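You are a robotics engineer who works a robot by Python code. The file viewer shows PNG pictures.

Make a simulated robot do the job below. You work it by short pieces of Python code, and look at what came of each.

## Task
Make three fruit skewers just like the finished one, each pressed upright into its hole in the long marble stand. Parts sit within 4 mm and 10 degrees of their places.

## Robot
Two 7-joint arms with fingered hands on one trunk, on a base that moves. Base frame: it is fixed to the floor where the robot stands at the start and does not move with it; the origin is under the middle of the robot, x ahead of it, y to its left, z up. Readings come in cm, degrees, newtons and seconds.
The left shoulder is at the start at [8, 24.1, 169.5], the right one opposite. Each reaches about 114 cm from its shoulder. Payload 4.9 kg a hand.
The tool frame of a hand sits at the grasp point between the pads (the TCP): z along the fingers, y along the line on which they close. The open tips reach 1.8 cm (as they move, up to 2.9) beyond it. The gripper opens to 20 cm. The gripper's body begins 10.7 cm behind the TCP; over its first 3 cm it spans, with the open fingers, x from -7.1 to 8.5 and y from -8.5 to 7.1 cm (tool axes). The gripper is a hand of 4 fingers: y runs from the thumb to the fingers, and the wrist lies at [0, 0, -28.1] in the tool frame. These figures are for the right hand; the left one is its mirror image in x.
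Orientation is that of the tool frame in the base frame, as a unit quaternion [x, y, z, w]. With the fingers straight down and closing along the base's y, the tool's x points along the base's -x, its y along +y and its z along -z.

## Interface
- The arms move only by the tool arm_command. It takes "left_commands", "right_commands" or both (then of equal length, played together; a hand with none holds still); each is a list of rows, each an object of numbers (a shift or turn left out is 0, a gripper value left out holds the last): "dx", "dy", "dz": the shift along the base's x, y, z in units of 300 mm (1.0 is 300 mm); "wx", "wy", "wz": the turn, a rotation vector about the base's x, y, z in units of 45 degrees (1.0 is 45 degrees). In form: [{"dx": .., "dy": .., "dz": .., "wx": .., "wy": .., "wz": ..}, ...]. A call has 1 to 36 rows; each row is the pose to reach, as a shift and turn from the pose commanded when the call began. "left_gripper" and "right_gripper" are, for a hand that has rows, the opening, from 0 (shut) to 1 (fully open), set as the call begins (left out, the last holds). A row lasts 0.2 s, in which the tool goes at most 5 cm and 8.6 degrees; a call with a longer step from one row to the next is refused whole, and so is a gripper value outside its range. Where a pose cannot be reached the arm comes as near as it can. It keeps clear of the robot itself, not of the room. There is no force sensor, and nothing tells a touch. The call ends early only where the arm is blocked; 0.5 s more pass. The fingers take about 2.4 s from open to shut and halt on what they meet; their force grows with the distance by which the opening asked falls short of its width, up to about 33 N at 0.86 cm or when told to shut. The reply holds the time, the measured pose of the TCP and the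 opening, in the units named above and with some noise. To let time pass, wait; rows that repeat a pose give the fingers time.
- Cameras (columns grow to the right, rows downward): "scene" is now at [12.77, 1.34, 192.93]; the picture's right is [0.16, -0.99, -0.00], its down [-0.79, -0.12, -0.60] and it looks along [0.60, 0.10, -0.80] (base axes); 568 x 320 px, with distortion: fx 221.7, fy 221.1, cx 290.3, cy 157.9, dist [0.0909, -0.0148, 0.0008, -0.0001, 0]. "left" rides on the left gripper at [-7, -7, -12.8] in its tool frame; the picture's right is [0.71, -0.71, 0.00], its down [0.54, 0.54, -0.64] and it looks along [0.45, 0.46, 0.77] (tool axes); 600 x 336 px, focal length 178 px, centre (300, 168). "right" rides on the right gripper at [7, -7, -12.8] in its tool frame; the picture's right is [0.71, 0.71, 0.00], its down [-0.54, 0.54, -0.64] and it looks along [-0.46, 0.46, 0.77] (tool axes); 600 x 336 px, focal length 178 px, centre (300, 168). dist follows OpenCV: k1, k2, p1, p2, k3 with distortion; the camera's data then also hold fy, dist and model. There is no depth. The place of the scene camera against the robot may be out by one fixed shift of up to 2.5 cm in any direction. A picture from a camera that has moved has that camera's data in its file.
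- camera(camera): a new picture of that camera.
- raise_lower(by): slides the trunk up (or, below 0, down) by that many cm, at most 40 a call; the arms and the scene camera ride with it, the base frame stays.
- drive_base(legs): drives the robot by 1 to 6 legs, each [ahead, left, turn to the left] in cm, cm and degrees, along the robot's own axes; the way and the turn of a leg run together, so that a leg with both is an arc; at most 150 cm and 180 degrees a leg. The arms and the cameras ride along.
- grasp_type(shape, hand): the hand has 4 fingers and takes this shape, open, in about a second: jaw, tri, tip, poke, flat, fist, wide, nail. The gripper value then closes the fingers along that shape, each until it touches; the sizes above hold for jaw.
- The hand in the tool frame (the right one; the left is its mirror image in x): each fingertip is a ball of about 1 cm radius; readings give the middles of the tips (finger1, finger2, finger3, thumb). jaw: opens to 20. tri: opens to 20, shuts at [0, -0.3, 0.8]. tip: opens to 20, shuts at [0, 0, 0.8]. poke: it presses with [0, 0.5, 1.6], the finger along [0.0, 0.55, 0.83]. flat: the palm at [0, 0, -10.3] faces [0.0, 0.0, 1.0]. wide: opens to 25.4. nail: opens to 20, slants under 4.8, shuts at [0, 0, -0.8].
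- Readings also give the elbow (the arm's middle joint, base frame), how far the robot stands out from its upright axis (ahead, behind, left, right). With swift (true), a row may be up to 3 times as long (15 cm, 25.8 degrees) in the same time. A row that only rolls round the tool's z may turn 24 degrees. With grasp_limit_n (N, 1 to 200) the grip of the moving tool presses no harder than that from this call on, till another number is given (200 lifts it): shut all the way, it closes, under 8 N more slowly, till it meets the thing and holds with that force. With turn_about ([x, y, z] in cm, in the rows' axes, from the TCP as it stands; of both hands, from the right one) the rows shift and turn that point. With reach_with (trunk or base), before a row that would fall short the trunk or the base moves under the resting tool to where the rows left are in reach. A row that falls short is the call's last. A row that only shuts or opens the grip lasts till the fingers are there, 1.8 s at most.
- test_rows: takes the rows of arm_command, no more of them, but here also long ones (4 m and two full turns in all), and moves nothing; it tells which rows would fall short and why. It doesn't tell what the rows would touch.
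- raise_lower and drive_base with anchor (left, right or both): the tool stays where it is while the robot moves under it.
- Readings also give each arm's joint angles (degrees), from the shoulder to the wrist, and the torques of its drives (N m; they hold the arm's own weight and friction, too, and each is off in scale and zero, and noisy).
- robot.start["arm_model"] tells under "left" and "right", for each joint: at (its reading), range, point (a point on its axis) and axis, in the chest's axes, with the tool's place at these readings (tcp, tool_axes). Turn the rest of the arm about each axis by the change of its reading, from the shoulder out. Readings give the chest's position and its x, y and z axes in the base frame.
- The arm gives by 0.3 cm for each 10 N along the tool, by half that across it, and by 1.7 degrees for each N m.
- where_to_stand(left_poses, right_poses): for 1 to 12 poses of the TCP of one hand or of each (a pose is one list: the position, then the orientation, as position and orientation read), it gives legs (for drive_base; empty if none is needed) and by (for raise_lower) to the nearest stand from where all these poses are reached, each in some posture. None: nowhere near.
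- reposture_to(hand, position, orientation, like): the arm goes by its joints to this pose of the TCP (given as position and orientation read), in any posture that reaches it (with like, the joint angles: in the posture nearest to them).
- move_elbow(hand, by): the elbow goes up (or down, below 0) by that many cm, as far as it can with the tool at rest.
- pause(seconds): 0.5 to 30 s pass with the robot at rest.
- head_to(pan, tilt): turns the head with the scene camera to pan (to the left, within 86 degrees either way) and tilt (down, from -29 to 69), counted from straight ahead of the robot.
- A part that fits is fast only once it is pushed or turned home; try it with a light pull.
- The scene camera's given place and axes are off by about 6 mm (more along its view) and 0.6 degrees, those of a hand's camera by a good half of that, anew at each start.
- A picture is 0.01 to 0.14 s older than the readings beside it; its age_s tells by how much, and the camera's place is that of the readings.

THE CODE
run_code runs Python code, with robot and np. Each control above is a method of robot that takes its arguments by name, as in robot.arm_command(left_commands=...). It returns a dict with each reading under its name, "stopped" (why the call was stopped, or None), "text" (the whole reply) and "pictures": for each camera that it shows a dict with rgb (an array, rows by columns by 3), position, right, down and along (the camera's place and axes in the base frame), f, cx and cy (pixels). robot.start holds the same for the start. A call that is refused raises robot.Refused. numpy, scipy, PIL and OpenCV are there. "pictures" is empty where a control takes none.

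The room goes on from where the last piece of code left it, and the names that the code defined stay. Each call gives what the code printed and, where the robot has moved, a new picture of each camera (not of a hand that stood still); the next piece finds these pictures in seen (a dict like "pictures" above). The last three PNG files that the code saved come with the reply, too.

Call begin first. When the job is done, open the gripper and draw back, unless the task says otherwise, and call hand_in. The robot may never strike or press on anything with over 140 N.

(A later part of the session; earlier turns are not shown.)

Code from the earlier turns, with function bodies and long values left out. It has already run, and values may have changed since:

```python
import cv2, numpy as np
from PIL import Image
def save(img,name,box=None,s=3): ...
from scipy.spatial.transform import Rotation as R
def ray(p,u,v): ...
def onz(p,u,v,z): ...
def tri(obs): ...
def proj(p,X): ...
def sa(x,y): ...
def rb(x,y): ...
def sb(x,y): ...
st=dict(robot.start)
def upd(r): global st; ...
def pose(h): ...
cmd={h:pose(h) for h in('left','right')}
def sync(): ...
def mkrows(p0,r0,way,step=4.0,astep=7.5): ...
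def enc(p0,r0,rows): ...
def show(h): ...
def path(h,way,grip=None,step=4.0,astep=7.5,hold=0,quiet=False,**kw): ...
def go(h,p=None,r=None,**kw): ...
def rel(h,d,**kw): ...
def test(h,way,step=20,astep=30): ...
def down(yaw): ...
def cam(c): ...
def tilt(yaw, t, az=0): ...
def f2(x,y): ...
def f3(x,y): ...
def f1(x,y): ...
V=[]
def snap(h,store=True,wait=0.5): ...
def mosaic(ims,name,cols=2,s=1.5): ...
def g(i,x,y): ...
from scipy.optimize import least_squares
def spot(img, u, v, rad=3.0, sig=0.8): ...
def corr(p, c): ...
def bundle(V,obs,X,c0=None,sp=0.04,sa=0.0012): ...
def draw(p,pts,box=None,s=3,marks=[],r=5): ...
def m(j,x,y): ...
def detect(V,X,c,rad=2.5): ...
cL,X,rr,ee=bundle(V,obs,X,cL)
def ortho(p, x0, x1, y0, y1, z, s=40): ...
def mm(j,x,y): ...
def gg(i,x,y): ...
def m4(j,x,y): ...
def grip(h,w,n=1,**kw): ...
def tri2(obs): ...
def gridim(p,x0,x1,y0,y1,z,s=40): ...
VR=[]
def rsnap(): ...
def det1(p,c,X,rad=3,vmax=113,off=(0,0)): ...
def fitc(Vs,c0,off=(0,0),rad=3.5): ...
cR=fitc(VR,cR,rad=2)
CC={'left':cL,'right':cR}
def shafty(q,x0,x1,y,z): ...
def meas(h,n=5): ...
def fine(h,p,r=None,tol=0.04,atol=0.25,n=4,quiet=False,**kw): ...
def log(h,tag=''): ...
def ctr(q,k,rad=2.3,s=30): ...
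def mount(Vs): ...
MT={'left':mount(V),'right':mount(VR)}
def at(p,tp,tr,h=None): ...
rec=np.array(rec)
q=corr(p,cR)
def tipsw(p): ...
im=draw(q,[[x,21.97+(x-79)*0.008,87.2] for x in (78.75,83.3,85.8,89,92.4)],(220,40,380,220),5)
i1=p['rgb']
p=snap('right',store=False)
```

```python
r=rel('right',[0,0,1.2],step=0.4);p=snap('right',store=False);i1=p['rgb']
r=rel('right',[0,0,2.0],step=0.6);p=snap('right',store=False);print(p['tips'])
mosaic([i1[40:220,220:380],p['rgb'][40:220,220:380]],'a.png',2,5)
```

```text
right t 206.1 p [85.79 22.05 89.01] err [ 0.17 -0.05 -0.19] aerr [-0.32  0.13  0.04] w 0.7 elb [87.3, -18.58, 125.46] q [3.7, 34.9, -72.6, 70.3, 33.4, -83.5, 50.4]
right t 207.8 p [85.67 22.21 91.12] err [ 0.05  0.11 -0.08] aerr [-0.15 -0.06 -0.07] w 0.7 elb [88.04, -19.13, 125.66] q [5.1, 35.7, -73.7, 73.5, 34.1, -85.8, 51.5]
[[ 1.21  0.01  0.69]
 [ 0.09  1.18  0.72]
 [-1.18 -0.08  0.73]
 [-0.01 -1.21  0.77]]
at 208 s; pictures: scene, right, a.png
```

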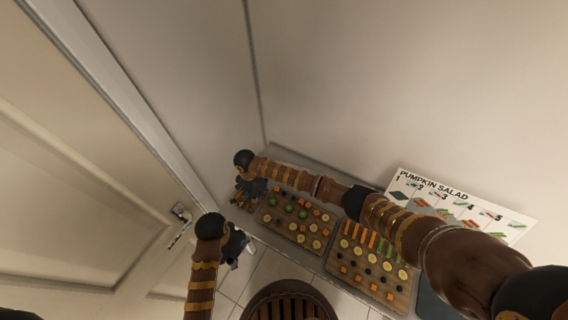

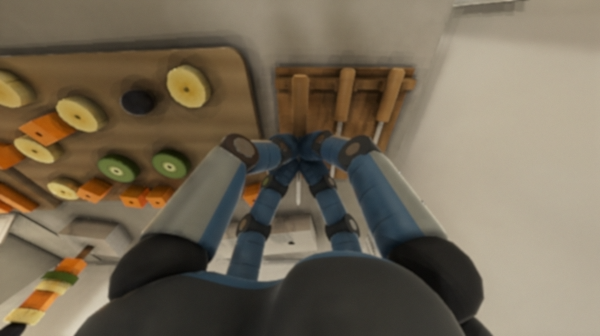

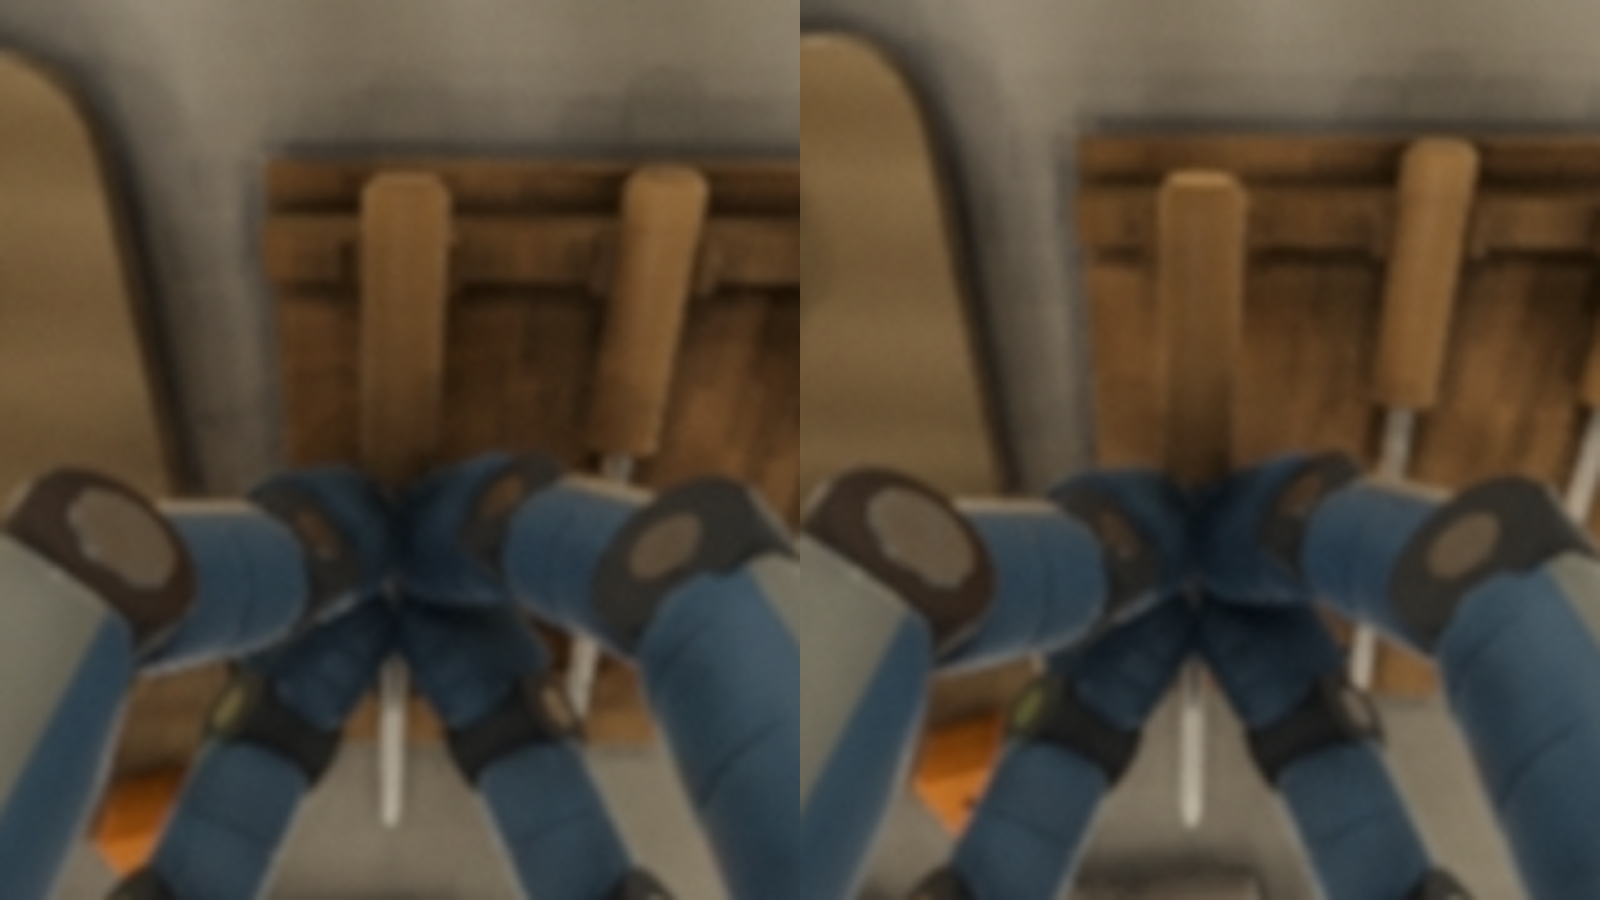

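```python
AZ=60
RH=tilt(-45+AZ,90,AZ);HP=np.array([100,4,103.])
print(RH.apply([0,0,1]),RH.apply([7,-7,-12.8]))
way=[([86,22,99],down(-45)),([96,7,103],down(-45+AZ)),(HP,RH)]
test('right',way)
r=path('right',way[:2],step=3)
r=go('right',(HP+[96,7,103])/2,tilt(-45+AZ,45,AZ))
if st['right_elbow'][0]<108: r=go('right',HP,RH)
```

```text
[ 0.5   0.87 -0.  ] [ -6.4  -11.09  -9.9 ]
every row is in reach
right fingertips at the last pose, as now bent (base frame): [[99.7, 5.0, 102.1], [99.7, 5.1, 103.7], [101.2, 4.1, 103.7], [101.2, 4.3, 102.1]]
right t 211.2 p [ 96.38   7.17 102.8 ] err [ 0.38  0.17 -0.2 ] aerr [-0.37  0.18 -0.18] w 0.7 elb [98.37, -34.48, 129.83] q [39.4, 45.6, -94.4, 102.6, 45.8, -96.0, -7.6]
right t 213.7 p [ 98.11   5.41 102.82] err [ 0.11 -0.09 -0.18] aerr [-0.23 -0.03 -0.39] w 0.69 elb [89.19, -52.88, 126.89] q [78.5, 42.5, -130.0, 120.1, 1.3, -54.5, -0.3]
right t 217.3 p [100.24   4.43 102.95] err [ 0.24  0.43 -0.05] aerr [-3.46  1.89  0.34] w 0.76 elb [87.42, -55.53, 126.67] q [82.7, 43.8, -146.7, 100.0, -93.0, -39.9, 82.5]
at 217 s; pictures: scene, right
```

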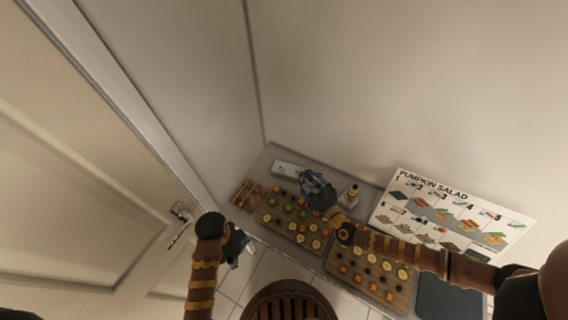

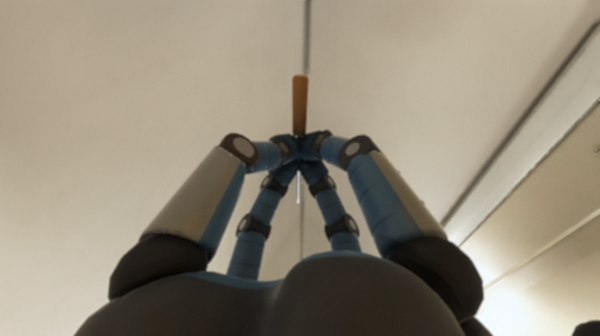

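```python
upd(robot.pause(seconds=1));show('right')
r=go('right',HP,RH,hold=2)
r=path('left',[([66,14,100],down(-125)),([78,18,104],down(-150))])
if st['left_elbow'][1]<22: r=go('left',[90,18,106],down(-185))
pl=snap('left',store=False);pr=snap('right',store=False)
save(pl['rgb'],'a.png',(150,0,450,260),4)
```

```text
right t 218.3 p [100.21   4.31 102.96] err [ 0.21  0.31 -0.04] aerr [-3.49  1.97  0.05] w 0.76 elb [87.42, -55.53, 126.67] q [82.7, 43.8, -146.7, 100.1, -92.9, -40.0, 82.4]
right t 219.4 p [100.22   4.32 102.96] err [ 0.22  0.32 -0.04] aerr [-3.49  1.97  0.05] w 0.75 elb [87.42, -55.53, 126.67] q [82.7, 43.8, -146.7, 100.1, -92.9, -40.0, 82.4]
left t 223.2 p [ 77.99  17.69 104.07] err [-0.01 -0.31  0.07] aerr [-0.03  0.11 -0.09] w 3.0 elb [46.34, -5.45, 117.92] q [73.1, -16.1, -77.0, 120.1, -17.3, -115.3, -99.0]
left t 224.7 p [ 89.81  18.06 105.7 ] err [-0.19  0.06 -0.3 ] aerr [-0.33  0.24 -0.04] w 3.0 elb [59.17, -8.01, 122.89] q [104.6, -29.6, -104.8, 104.9, -30.4, -110.6, -138.9]
at 226 s; pictures: scene, left, a.png
```

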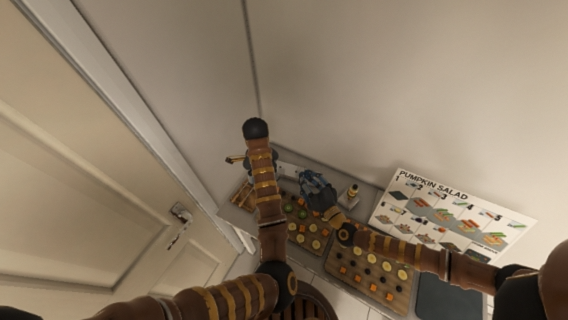

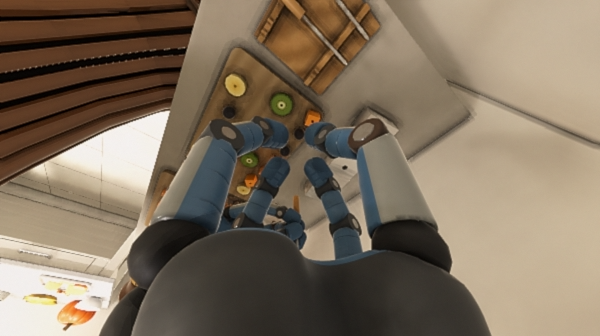

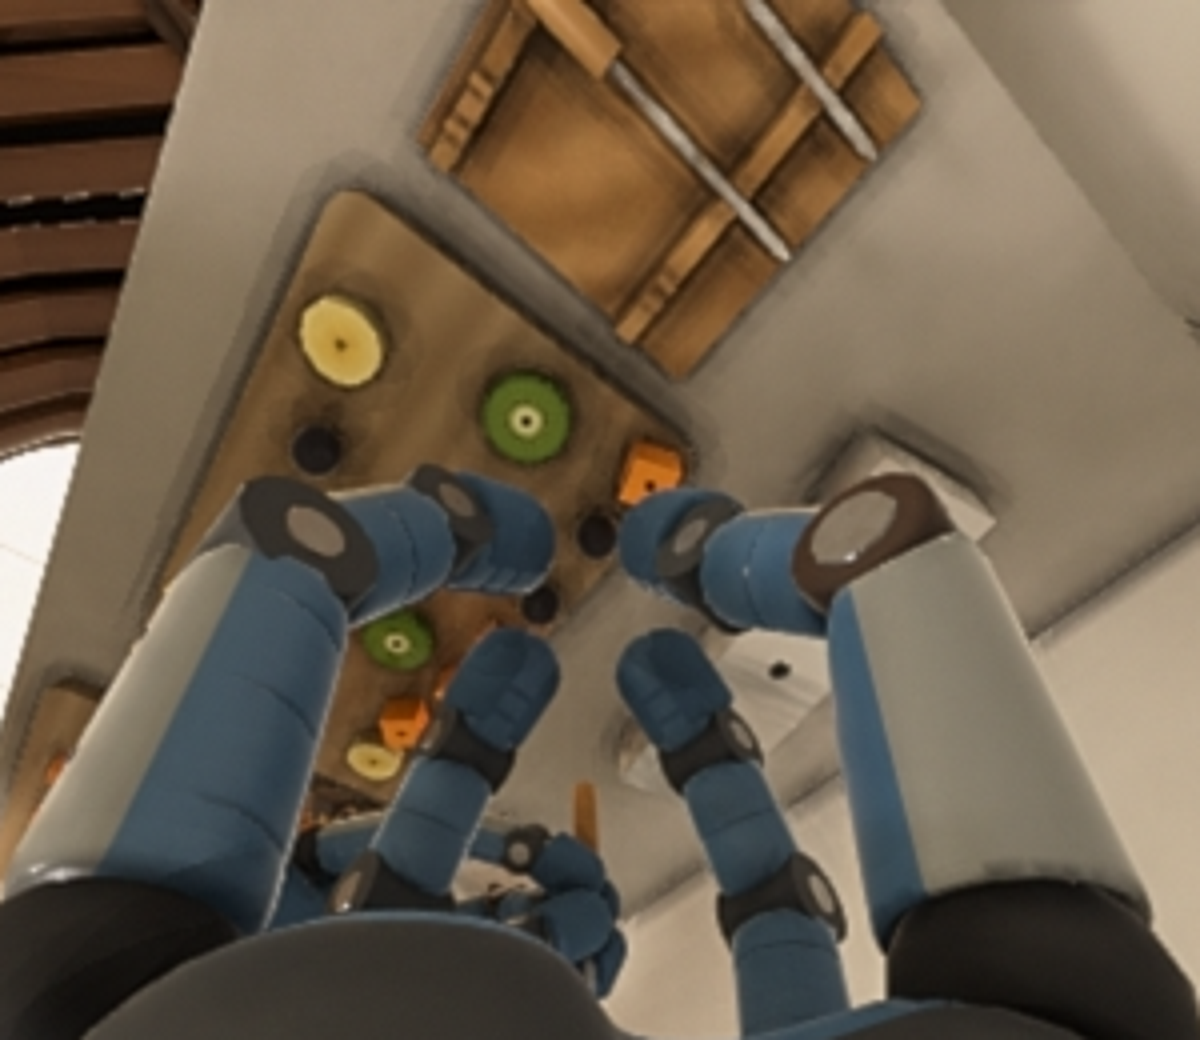

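```python
AM=robot.start['arm_model']
def fk(h,q,chest=None):
    m_=AM[h];Rm=np.eye(3);t=np.zeros(3);pts=[]
    for i in range(7):
        a=np.array(m_['axis'][i]);a/=np.linalg.norm(a);pt=np.array(m_['point'][i])
        pts.append(Rm@pt+t)
        Ri=R.from_rotvec(a*np.radians(q[i]-m_['at'][i])).as_matrix()
        t=t+Rm@(pt-Ri@pt);Rm=Rm@Ri
    cp=np.array(st['chest position']) if chest is None else chest;ca=np.array(st['chest axes']).T
    p=cp+ca@(Rm@np.array(m_['tcp'])+t);r=R.from_matrix(ca@Rm@np.array(m_['tool_axes']).T)
    return p,r,np.array([cp+ca@x for x in pts])
for h in('left','right'):
    p,r,pts=fk(h,st[h+'_joint angles']);print(h,p,pose(h)[0],np.degrees((r*pose(h)[1].inv()).magnitude()),pts[3],st[h+'_elbow'])
def iks(h,p,r,n=40,seed=0):
    rg=np.array(AM[h]['range'],float);rng=np.random.default_rng(seed);out=[]
    for i in range(n):
        q0=rng.uniform(rg[:,0]*.8,rg[:,1]*.8);q0[3]=90
        def f(q):
            a,b,_=fk(h,q);return np.r_[a-p,(b*r.inv()).as_rotvec()*30]
        s=least_squares(f,q0,bounds=(rg[:,0]+3,rg[:,1]-3),max_nfev=40)
        if s.cost<1e-3: out.append(np.r_[s.x,fk(h,s.x)[2][3],np.minimum(s.x-rg[:,0],rg[:,1]-s.x).min()])
    return np.array(out)
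o=iks('right',HP,RH);print(o[np.argsort(o[:,9])].round(0))
```

```text
left [ 89.54  17.76 105.91] [ 89.74  18.03 105.68] 0.273187157116973 [ 59.2   -8.28 122.98] [59.03, -8.12, 122.75]
right [ 99.85   4.16 103.16] [100.22   4.3  102.96] 0.16450392025171226 [ 87.37 -55.56 126.64] [87.06, -55.44, 126.66]
[[  -6.  -23.    1.   97.  -53.   26.    5.   56.  -45.  119.   43.]
 [  -2.  -23.   -1.   97.  -56.   27.    7.   56.  -44.  119.   43.]
 [   0.  -23.   -2.   97.  -58.   28.    8.   55.  -43.  119.   43.]
 [   9.  -23.   -7.   97.  116.  -31. -168.   54.  -42.  119.    4.]
 [  11.  -23.   -8.   97.  115.  -32. -167.   54.  -41.  119.    5.]
 [ -23.  -24.   10.   97.  -35.   21.   -8.   60.  -48.  119.   42.]
 [ -24.  -24.   11.   97.  -33.   21.  -10.   60.  -49.  119.   42.]
 [  17.  -24.  -11.   97.  -69.   34.   14.   53.  -40.  119.   42.]
 [ -26.  -24.   12.   97.  150.  -20.  168.   60.  -49.  119.    4.]
 [ -31.  -24.   14.   97.  -22.   19.  -18.   62.  -50.  119.   42.]
 [  23.  -24.  -14.   97.  -72.   37.   16.   52.  -38.  119.   42.]
 [  24.  -25.  -15.   97.  107.  -37. -164.   52.  -38.  119.    8.]
 [ -38.  -25.   17.   97.  -11.   18.  -27.   63.  -51.  119.   41.]
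 [ -41.  -26.   19.   97.   -5.   18.  -32.   64.  -52.  119.   40.]
 [ -42.  -26.   19.   97.   -3.   18.  -34.   64.  -52.  119.   40.]
 [ -43.  -26.   20.   97.   -1.   18.  -36.   65.  -52.  119.   40.]
 [ -49.  -27.   23.   97.   11.   18.  -46.   66.  -53.  120.   39.]
 [  41.  -27.  -23.   97.  -82.   45.   19.   50.  -33.  120.   39.]
 [ -53.  -28.   24.   97. -161.  -19.  128.   68.  -53.  120.    3.]
 [ -62.  -30.   27.   97.   35.   21.  -65.   71.  -55.  121.   36.]
 [ -64.  -30.   28.   97.   39.   22.  -68.   72.  -55.  121.   36.]
 [ -64.  -30.   28.   97. -141.  -22.  112.   72.  -55.  121.   23.]
 [  62.  -32.  -30.   97.  -93.   58.   20.   49.  -24.  122.   34.]
 [ -77.  -34.   31.   97.   59.   29.  -82.   77.  -56.  122.   30.]
 [ -94.  -41.   33.   97. -103.  -41.   90.   85.  -55.  125.   13.]]
at 226 s; pictures: none, as the robot has not moved
```

```python
def ikbest(h,p,r,q0,w=0.02):
    rg=np.array(AM[h]['range'],float);mid=rg.mean(1);half=(rg[:,1]-rg[:,0])/2
    def f(q):
        a,b,_=fk(h,q);return np.r_[(a-p)*10,(b*r.inv()).as_rotvec()*300,((q-mid)/half)**6]
    s=least_squares(f,np.clip(q0,rg[:,0]+1,rg[:,1]-1),bounds=(rg[:,0],rg[:,1]),max_nfev=80)
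    return np.r_[s.x,fk(h,s.x)[2][3],np.minimum(s.x-rg[:,0],rg[:,1]-s.x).min(),np.abs(s.fun[:6]).max()]
for pos in ([100,4,103],[100,9,103],[101,12,103]):
    for az in (45,60,75,90):
        print(pos,az,ikbest('right',np.array(pos),tilt(-45+az,90,az),st['right_joint angles']).round(0))
for pos in ([100,8,109],[109.6,4.3,100],[106,21,92],[82,-12,88]):
    o=iks('left',np.array(pos),down(-125),16);print(pos);print(o[np.argsort(o[:,8])][::2].round(0))
```

```text
[100, 4, 103] 45 [  68.   41. -147.   97.  -79.  -67.   75.   90.  -49.  125.    0.    6.]
[100, 4, 103] 60 [  86.   41. -147.   97. -103.  -41.   90.   85.  -55.  125.    0.    0.]
[100, 4, 103] 75 [  81.   46. -143.   93. -126.  -34.  116.   89.  -56.  128.    4.    0.]
[100, 4, 103] 90 [  69.   54. -141.   87. -138.  -41.  136.   97.  -53.  133.    6.    0.]
[100, 9, 103] 45 [  63.   38. -141.   94.  -77.  -66.   73.   90.  -45.  124.    6.    0.]
[100, 9, 103] 60 [  75.   39. -142.   94.  -95.  -44.   85.   88.  -51.  125.    5.    0.]
[100, 9, 103] 75 [  76.   42. -138.   91. -123.  -32.  113.   89.  -52.  126.    9.    0.]
[100, 9, 103] 90 [  63.   52. -137.   85. -135.  -39.  134.   98.  -49.  131.   10.    0.]
[101, 12, 103] 45 [  62.   34. -136.   91.  -78.  -62.   72.   88.  -44.  123.   11.    0.]
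[101, 12, 103] 60 [  73.   36. -137.   91.  -96.  -41.   84.   87.  -48.  123.   10.    0.]
[101, 12, 103] 75 [  72.   40. -133.   88. -123.  -30.  113.   90.  -50.  125.   14.    0.]
[101, 12, 103] 90 [  58.   51. -134.   82. -133.  -39.  134.   98.  -46.  131.   13.    0.]
[100, 8, 109]
[[ 101.  -61.  -88.   92.  -61.  -89.  -84.   70.  -21.  139.    5.]
 [ -60.  102.  139.   92. -105.  -41.  -90.   81.  -13.  167.    8.]
 [   5.   32.  -51.   92.   27. -112.  -18.   62.   18.  125.    3.]
 [   6.   33.  -52.   92.   28. -112.  -17.   62.   18.  125.    3.]
 [  18.   56.  -87.   92.   56.  -94.    3.   65.   31.  136.   21.]]
[109.6, 4.3, 100]
[[ -55.   87.  139.   63. -114.  -46.  -68.   82.   -9.  156.    8.]
 [ -16.   38.  -35.   63. -159.   95.  157.   69.   11.  128.    5.]
 [ -12.   40.  -43.   63. -154.   94.  160.   69.   13.  129.   10.]]
[106, 21, 92]
[[ -44.   41.   53.   54.  -32.  -82.  -66.   70.    2.  129.   33.]
 [ -40.   77.  138.   54. -110.  -44.  -81.   82.    2.  149.    9.]
 [ -12.   34.  -16.   54.    9.  -87.  -45.   66.   13.  126.   28.]
 [  -2.   37.  -39.   54.   22.  -85.  -38.   65.   18.  128.   30.]
 [   3.   75. -131.   54.  -78.   48.  163.   75.   27.  147.    9.]]
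[82, -12, 88]
[[-103.   68.  132.   95.  122.   54.   99.   57.  -33.  142.    4.]
 [ -92.   78.  143.   95.  -64.  -41.  -91.   65.  -31.  149.    4.]
 [   8.   -0.  -63.   95.   -0.  -95.  -15.   43.    2.  117.   20.]
 [ -14.   -0.  -41.   95.   -0.  -95.  -15.   43.    2.  117.   20.]
 [ -81.   -0.   26.   95.    0.  -95.  -15.   43.    2.  117.   20.]]
at 226 s; pictures: none, as the robot has not moved
```

```python
def jpath(h,q1):
    q0=np.array(st[h+'_joint angles'])
    for s in np.linspace(0,1,7):
        p,r,pts=fk(h,q0+(q1-q0)*s);print(round(s,2),p,r.apply([0,0,1]),'elb',pts[3])
tgt=np.array([86,17,102.]);tr_=down(-150)
b=ikbest('left',tgt,tr_,[0,15,-20,100,5,-110,-70]);print(b.round(0));jpath('left',b[:7])
```

```text
[  33.   11.  -58.  107.   10. -113.  -66.   47.   12.  118.    2.    0.]
0.0 [ 89.54  17.76 105.91] [ 0. -0. -1.] elb [ 59.2   -8.28 122.98]
0.17 [ 85.25  13.88 100.7 ] [-0.05 -0.04 -1.  ] elb [ 53.25  -7.95 120.34]
0.33 [81.41 12.64 97.27] [-0.1  -0.05 -0.99] elb [ 48.23  -5.61 118.39]
0.5 [79.13 13.39 95.69] [-0.12 -0.04 -0.99] elb [ 44.76  -1.74 117.16]
0.67 [79.09 15.15 95.97] [-0.11 -0.02 -0.99] elb [ 43.26   3.02 116.67]
0.83 [81.49 16.74 98.09] [-0.07 -0.   -1.  ] elb [ 43.92   7.93 116.93]
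1.0 [ 86.  17. 102.] [-0.  0. -1.] elb [ 46.63  12.2  117.91]
at 226 s; pictures: none, as the robot has not moved
```

```python
def repo(h,p,r,like):
    rr_=upd(robot.reposture_to(hand=h,position=[float(x) for x in p],orientation=[float(x) for x in r.as_quat()],like=[float(x) for x in like]))
    cmd[h]=(np.array(p,float),r);upd(robot.pause(seconds=0.5));show(h);return rr_
r=repo('left',tgt,tr_,[10,10,-35,107,5,-112,-70])
AZ=75;RH=tilt(-45+AZ,90,AZ);HP=np.array([100,8,103.])
r=go('right',HP,RH,step=2,astep=4);upd(robot.pause(seconds=1));show('right')
```

```text
left t 232.4 p [ 86.01  17.08 101.95] err [ 0.01  0.08 -0.05] aerr [ 0.22  0.06 -0.09] w 3.0 elb [47.28, 8.7, 117.61] q [12.3, 7.2, -34.2, 107.7, 4.1, -113.5, -71.4]
right t 233.7 p [100.11   8.23 103.  ] err [0.11 0.23 0.  ] aerr [-3.98  0.99  0.02] w 0.75 elb [95.08, -51.61, 130.91] q [68.2, 50.7, -141.4, 95.0, -102.7, -36.7, 100.5]
right t 234.7 p [100.12   8.15 102.98] err [ 0.12  0.15 -0.02] aerr [-3.98  0.99  0.02] w 0.75 elb [95.08, -51.61, 130.91] q [68.2, 50.7, -141.5, 95.0, -102.6, -36.6, 100.4]
at 235 s; pictures: scene, right, left
```

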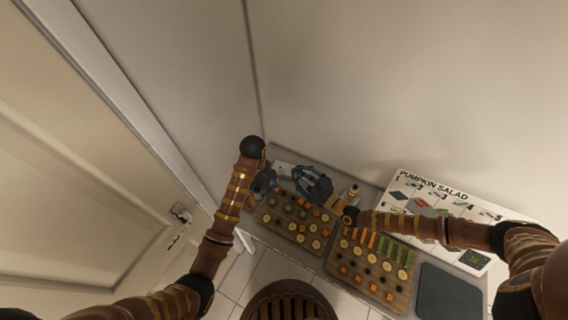

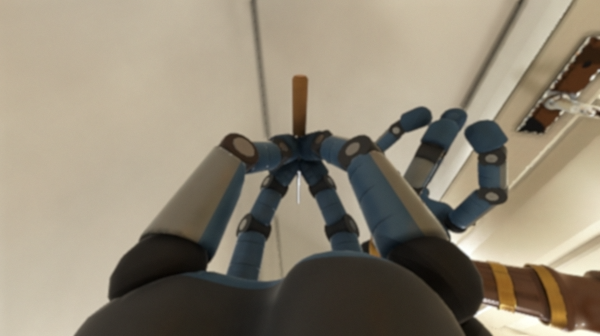

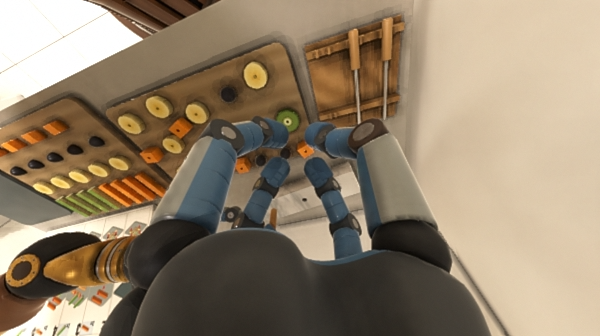

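```python
_upd0=upd
def upd(r):
    _upd0(r)
    for l in r['text'].split('\n'):
        if 'short' in l or 'reach' in l: print('!!',l)
    return r
cmd['right']=pose('right')
r=go('right',HP,RH,astep=3);upd(robot.pause(seconds=1));show('right')
r=path('left',[([88,20,112],down(-170)),([96,16,115],down(-190))],grip=5/20,step=3)
pl=snap('left',store=False,wait=1);pr=snap('right',store=False,wait=0)
mosaic([pl['rgb'][100:260,220:380],pr['rgb'][60:220,220:380]],'a.png',2,5)
```

```text
right t 235.8 p [ 99.93   8.08 103.03] err [-0.07  0.08  0.03] aerr [ 0.44  0.08 -0.04] w 0.75 elb [94.72, -50.33, 129.94] q [66.7, 49.5, -142.3, 91.3, -108.2, -42.8, 105.9]
right t 236.8 p [ 99.96   8.08 102.98] err [-0.04  0.08 -0.02] aerr [0.4  0.01 0.04] w 0.8 elb [94.72, -50.33, 129.94] q [66.7, 49.5, -142.3, 91.4, -108.1, -42.7, 105.8]
STOPPED: stopped in row 6 (left hand): the arm was blocked; the commanded pose is now the measured one
t: 239.3
left_position: [88.57, 19.55, 112.04]
left_orientation: [0.997, 0.072, 0.0, 0.0]
left_width: 5.07
left_shape: jaw
left_fingertips: [[-3.47, 0.02, 0.75], [0.01, 3.42, 0.87], [3.5, 0.01, 0.74], [-0.01, -3.5, 0.78]]
left_joint angles: [39.7, 36.7, -77.0, 111.3, 39.5, -114.4, -63.3]
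left_joint torques: [0.04, 19.83, 8.78, 9.76, -0.03, -0.16, -0.09]
left_elbow: [50.59, 29.29, 125.84]
right_position: [100.03, 8.1, 102.92]
right_orientation: [-0.182, 0.681, 0.615, 0.354]
right_width: 0.78
right_shape: jaw
right_fingertips: [[1.21, 0.01, 0.69], [0.11, 1.23, 0.8], [-1.12, -0.19, 0.7], [-0.03, 
left t 239.3 p [ 88.57  19.55 112.04] err [-7.43  3.55 -2.96] aerr [ 0.    0.   18.26] w 5.07 elb [50.59, 29.29, 125.84] q [39.7, 36.7, -77.0, 111.3, 39.5, -114.4, -63.3]
at 240 s; pictures: scene, right, left, a.png
```

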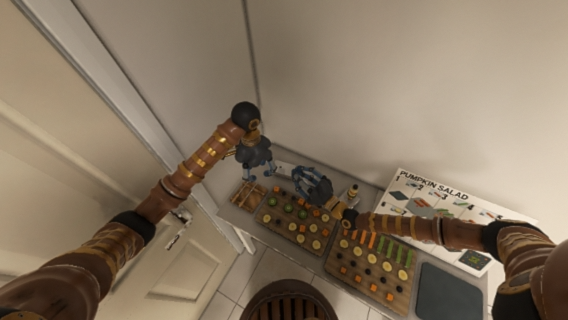

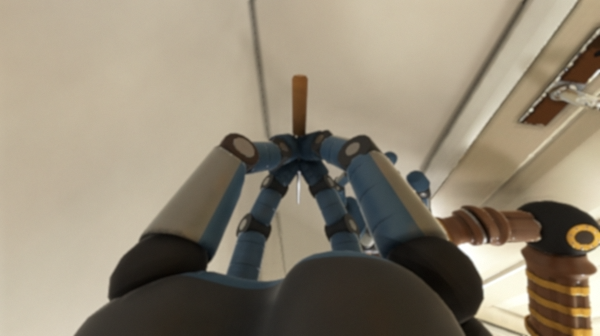

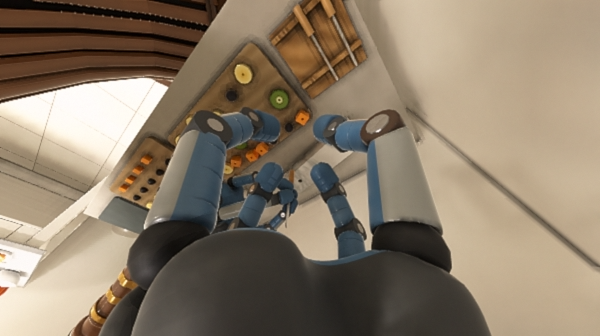

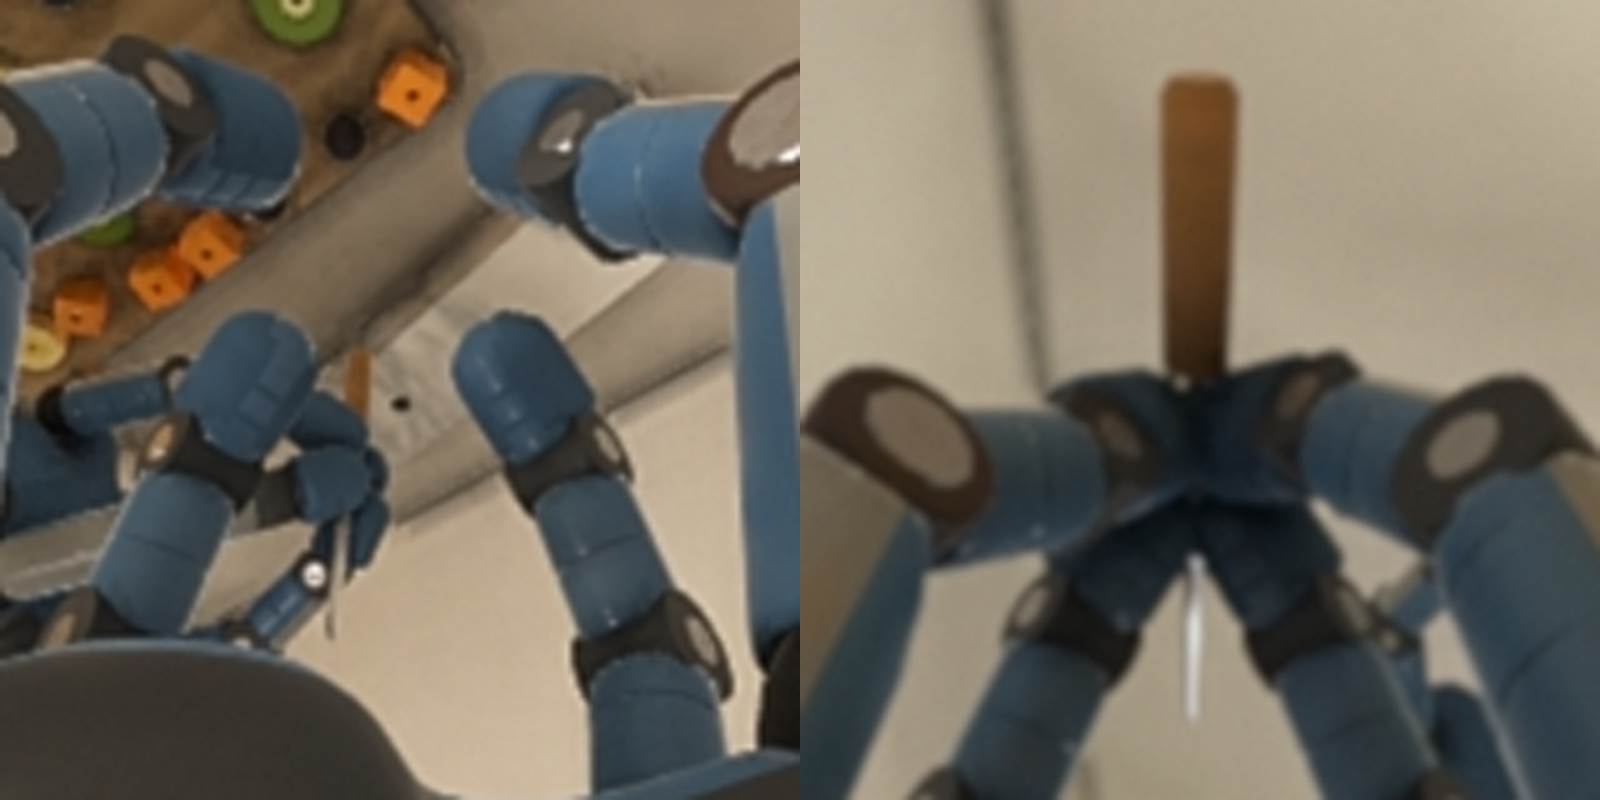

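```python
r=go('left',[88,17,103],down(-165),step=2)
try:
    r=upd(robot.move_elbow(hand='left',by=-8))
except robot.Refused as e: print(e)
show('left')
def q6pred(p,r):
    # wrist bend with the elbow hanging in the vertical plane through shoulder and wrist
    sh=fk('left',st['left_joint angles'])[2][1];w=p+r.apply([0,0,-28.1]);d=w-sh;D=np.linalg.norm(d);u=d/D
    a,b=44.9,41.5
    if D>a+b-0.5: return 999,D
    x=(a*a-b*b+D*D)/(2*D);n=np.array([0,0,-1.]);n-=u*(n@u);n/=np.linalg.norm(n)
    e=sh+u*x+n*np.sqrt(a*a-x*x);f=(w-e)/b
    return np.degrees(np.arccos(f@r.apply([0,0,1])))+6,D
print(q6pred(*pose('left')),q6pred(np.array([86,17,102.]),down(-150)),q6pred(np.array([100,8,108.]),down(-150)),q6pred(np.array([98,8,108.]),tilt(-150,20,0)),q6pred(np.array([109,4,104.]),down(-150)))
```

```text
STOPPED: stopped in row 2 (left hand): the arm was blocked; the commanded pose is now the measured one
t: 242.0
left_position: [88.21, 18.63, 110.72]
left_orientation: [0.997, 0.081, -0.002, 0.002]
left_width: 5.09
left_shape: jaw
left_fingertips: [[-3.47, 0.02, 0.75], [0.01, 3.42, 0.87], [3.5, 0.01, 0.74], [-0.01, -3.5, 0.78]]
left_joint angles: [39.8, 34.6, -77.3, 110.9, 37.6, -114.1, -63.1]
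left_joint torques: [-0.33, 20.17, 7.6, 9.99, -0.09, -0.12, -0.05]
left_elbow: [50.21, 27.81, 124.85]
right_position: [99.96, 8.0, 102.93]
right_orientation: [-0.182, 0.681, 0.615, 0.354]
right_width: 0.75
right_shape: jaw
right_fingertips: [[1.21, 0.01, 0.69], [0.11, 1.23, 0.8], [-1.12, -0.19, 0.7], [-0.
left t 242.0 p [ 88.21  18.63 110.72] err [0.21 1.63 7.72] aerr [-0.26  0.2  -5.71] w 5.09 elb [50.21, 27.81, 124.85] q [39.8, 34.6, -77.3, 110.9, 37.6, -114.1, -63.1]
!! left hand out of reach, approached as far as the arm can: row 1
left t 242.9 p [ 88.23  18.6  110.7 ] err [ 0.02 -0.03 -0.02] aerr [0. 0. 0.] w 5.09 elb [49.97, 27.07, 124.32] q [39.0, 32.7, -75.2, 110.9, 35.5, -115.3, -65.0]
(np.float64(124.70567648534337), np.float64(56.14704798040028)) (np.float64(113.76620905921301), np.float64(57.869447536035075)) (np.float64(115.57252522171207), np.float64(66.04001889895099)) (np.float64(99.43049192468457), np.float64(56.31517591635356)) (np.float64(103.25653515328683), np.float64(75.7543093142685))
at 243 s; pictures: scene, left
```

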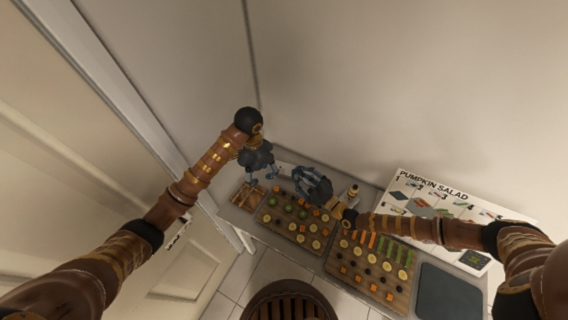

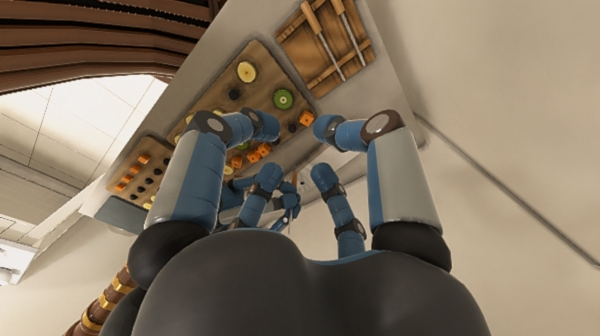

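```python
def shift(dx,dy,turn=0,**kw):
    h=np.radians(st['robot x, y, heading'][2]);d=np.array([dx,dy])
    legs=[[float(d@[np.cos(h),np.sin(h)]),float(d@[-np.sin(h),np.cos(h)]),0]]
    if turn: legs.append([0,0,turn])
    r=upd(robot.drive_base(legs=legs,**kw));upd(robot.pause(seconds=1));sync();show('left');show('right');print(st['robot x, y, heading'],st['chest position']);return r
r=upd(robot.raise_lower(by=4));sync()
r=shift(-1,-11)
```

```text
left t 246.9 p [ 87.77   7.61 114.76] err [0. 0. 0.] aerr [0. 0. 0.] w 5.09 elb [49.36, 15.61, 128.0] q [38.8, 32.6, -74.9, 110.9, 35.3, -115.5, -65.0]
right t 246.9 p [ 99.37  -3.06 106.69] err [0. 0. 0.] aerr [0. 0. 0.] w 0.74 elb [94.11, -61.93, 134.08] q [66.8, 49.6, -142.4, 91.5, -108.1, -42.7, 105.8]
[45.59, -31.41, 34.5] [46.05, -31.27, 165.23]
at 247 s; pictures: scene, right, left
```

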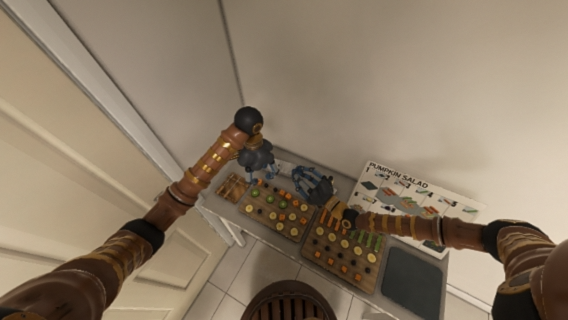

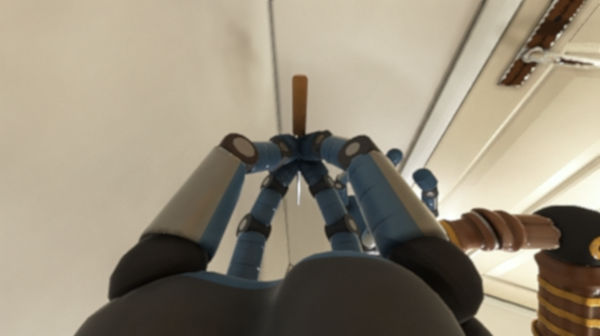

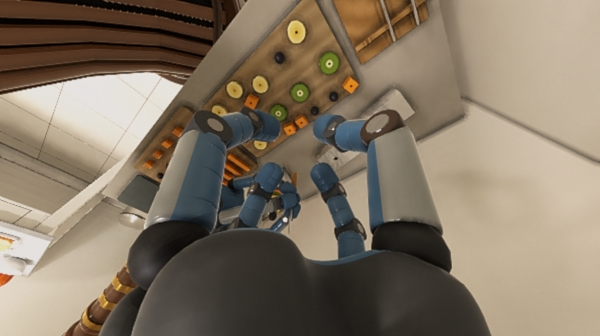

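```python
_path0=path
def path(h,way,grip=None,step=4.0,astep=7.5,hold=0,quiet=False,chunk=3,**kw):
    if h=='left':
        rows=mkrows(*cmd[h],way,step,astep)
        worst=max(q6pred(p,r)[0] for p,r in rows)
        if worst>max(112,q6pred(*cmd[h])[0]+0.5): raise RuntimeError('left wrist bend/reach %.0f'%worst)
        if len(rows)>chunk:
            for i in range(0,len(rows),chunk):
                r=_path0(h,rows[i:i+chunk],grip,step*1.01,astep*1.01,hold if i+chunk>=len(rows) else 0,True,**kw)
                if r.get('stopped'): raise RuntimeError('stopped')
                if st['left_elbow'][1]>23:
                    show(h);raise RuntimeError('elbow out')
            if not quiet: show(h)
            return r
    r=_path0(h,way,grip,step,astep,hold,quiet,**kw)
    if r.get('stopped'): raise RuntimeError('stopped')
    return r
r=go('left',[88,12,111],tilt(-165,17,0),step=2,astep=4)
try: upd(robot.move_elbow(hand='left',by=-6))
except robot.Refused as e: print(e)
show('left');print(q6pred(*pose('left')))
```

```text
left t 249.6 p [ 87.79  11.68 111.07] err [-0.21 -0.32  0.07] aerr [-0.2   0.15 -0.16] w 5.09 elb [40.16, 12.56, 124.92] q [63.1, 25.8, -90.0, 116.2, 27.2, -96.4, -71.0]
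!! left hand out of reach, approached as far as the arm can: row 1
left t 251.2 p [ 87.8   11.66 111.04] err [-0.2  -0.34  0.04] aerr [-0.21  0.27 -0.16] w 5.09 elb [42.78, 2.07, 121.37] q [54.0, 9.8, -70.0, 116.2, 14.8, -102.7, -87.3]
(np.float64(104.82105054963046), np.float64(52.948237016805955))
at 251 s; pictures: scene, left
```

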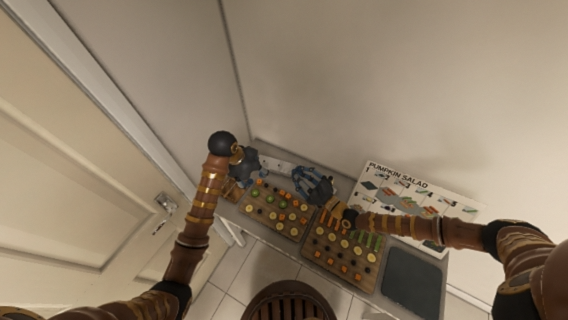

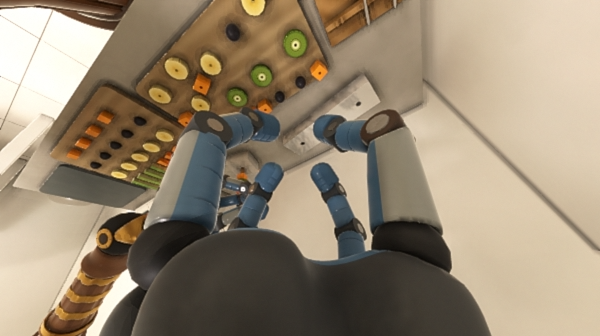

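```python
LEAN=R.from_rotvec([0,-np.radians(17),0]);UP=LEAN.apply([0,0,1])
RH=LEAN*tilt(-45+75,90,75);HP=np.array([99,3,104.])
r=go('right',HP,RH,step=2,astep=4)
tip0=HP+RH.apply([0,0,0.45])+UP*6.55;print(tip0)
LH=LEAN*down(-105)
r=go('left',[91,9,115],LH,step=3)
r=go('left',tip0+UP*4,LH,step=3,grip=4/20)
pl=snap('left',store=False,wait=1);pr=snap('right',store=False,wait=0)
ql,qr=corr(pl,cL),corr(pr,cR)
pts=[tip0,tip0-UP*13.65]
mosaic([draw(ql,pts,(220,60,380,220),5),draw(qr,pts,(220,60,380,220),5)],'a.png',2,1)
```

```text
right t 253.5 p [ 98.86   2.98 104.15] err [-0.14 -0.02  0.15] aerr [-0.04 -0.09 -0.01] w 0.74 elb [92.64, -54.68, 130.21] q [57.2, 42.2, -135.5, 78.5, -114.1, -46.7, 95.7]
[ 97.2    3.43 110.3 ]
left t 256.7 p [ 90.96   8.72 115.02] err [-0.04 -0.28  0.02] aerr [-0.1   0.13  0.04] w 5.09 elb [46.18, 3.38, 122.05] q [34.5, 13.4, -55.8, 116.9, 15.3, -106.7, -20.6]
left t 258.5 p [ 95.99   3.43 114.17] err [-0.04 -0.    0.05] aerr [-0.17  0.05 -0.06] w 4.07 elb [49.68, 5.67, 123.95] q [25.1, 19.0, -57.1, 110.9, 16.8, -103.1, -10.2]
at 260 s; pictures: scene, right, left, a.png
```

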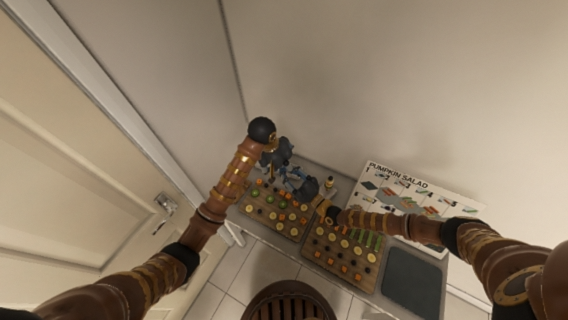

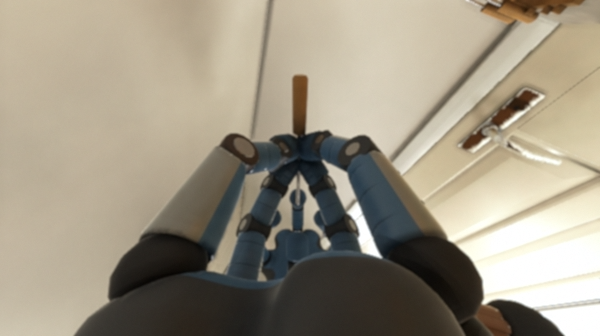

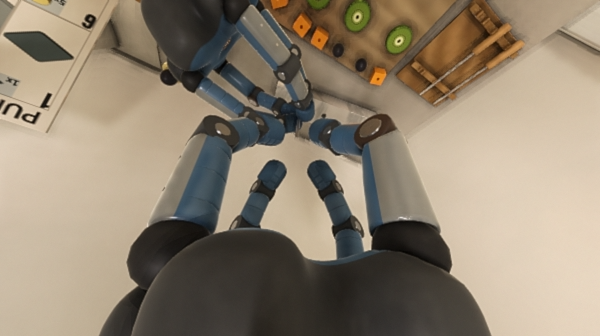

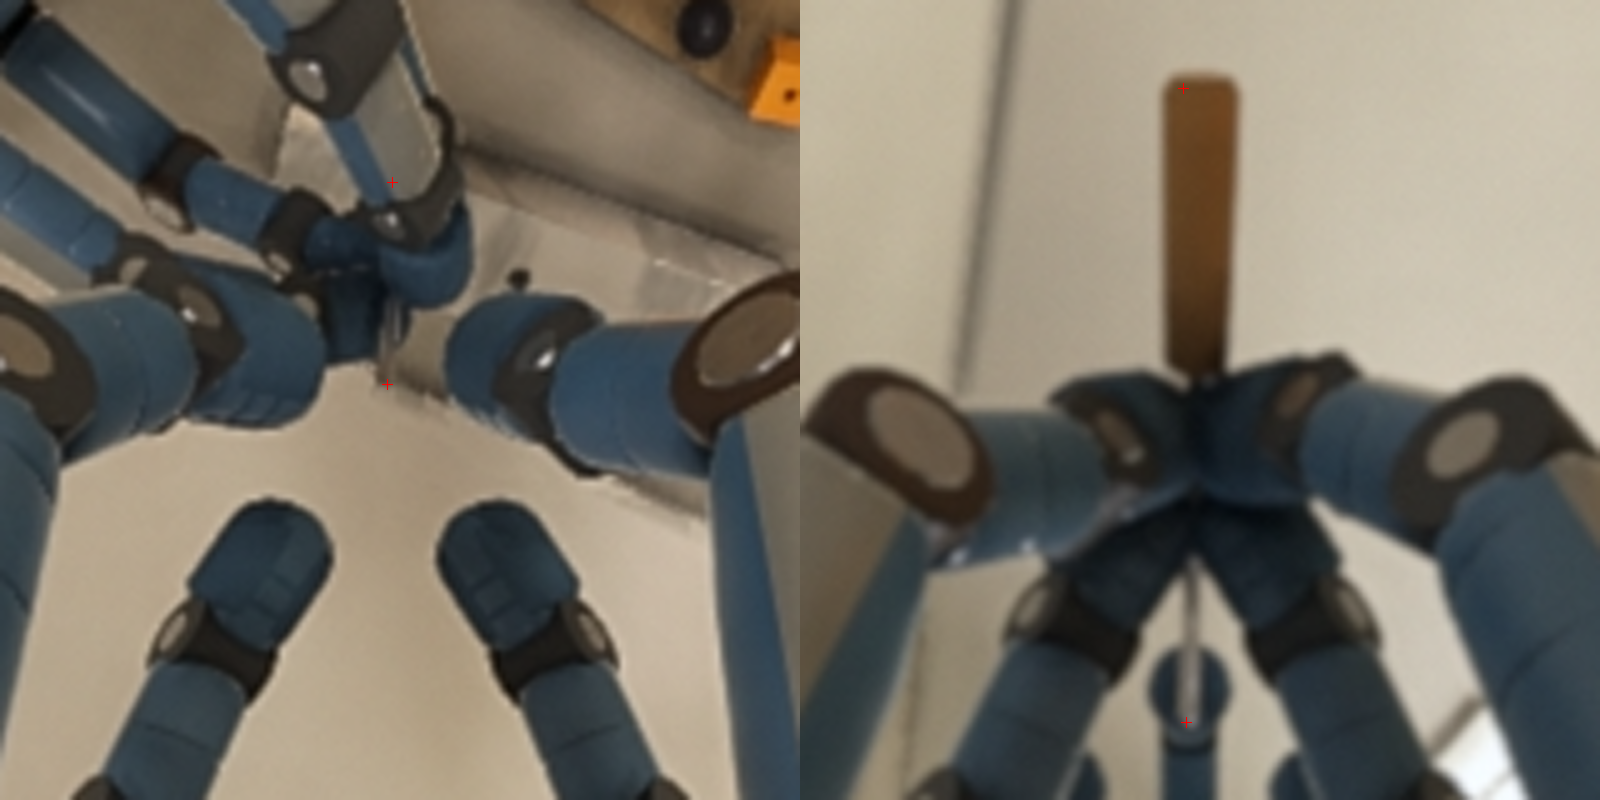

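```python
r=go('left',tip0+UP*3,LH,grip=2.4/20,hold=2)
r=go('left',tip0-UP*1.4,LH,step=1.5,chunk=9)
pl=snap('left',store=False,wait=0.6);pr=snap('right',store=False,wait=0)
ims=[pl['rgb'][80:220,220:380],pr['rgb'][80:220,220:380]]
grip('left',0,6,grasp_limit_n=6)
pl=snap('left',store=False,wait=0.6);pr=snap('right',store=False,wait=0);show('left');print(pl['tips'])
ims+=[pl['rgb'][80:220,220:380],pr['rgb'][80:220,220:380]]
mosaic(ims,'a.png',2,5)
```

```text
left t 261.4 p [ 96.32   3.39 113.07] err [ 0.   -0.04 -0.1 ] aerr [-0.17  0.05 -0.06] w 2.45 elb [49.76, 5.38, 123.89] q [25.2, 18.4, -57.2, 109.8, 16.2, -101.8, -10.7]
left t 262.5 p [ 97.43   3.34 109.02] err [-0.18 -0.09  0.06] aerr [-0.17  0.05 -0.06] w 2.46 elb [49.12, 4.6, 123.34] q [24.7, 17.4, -57.4, 104.6, 15.0, -96.3, -11.9]
left t 266.2 p [ 97.43   3.41 108.77] err [-0.18 -0.02 -0.19] aerr [-0.17  0.05 -0.06] w 0.01 elb [49.34, 4.7, 123.28] q [24.7, 17.4, -57.4, 104.4, 14.9, -96.1, -12.0]
[[-0.96  0.04  0.89]
 [-0.04  1.    0.91]
 [ 1.02 -0.06  0.72]
 [-0.01 -0.91  0.77]]
at 266 s; pictures: scene, left, a.png
```

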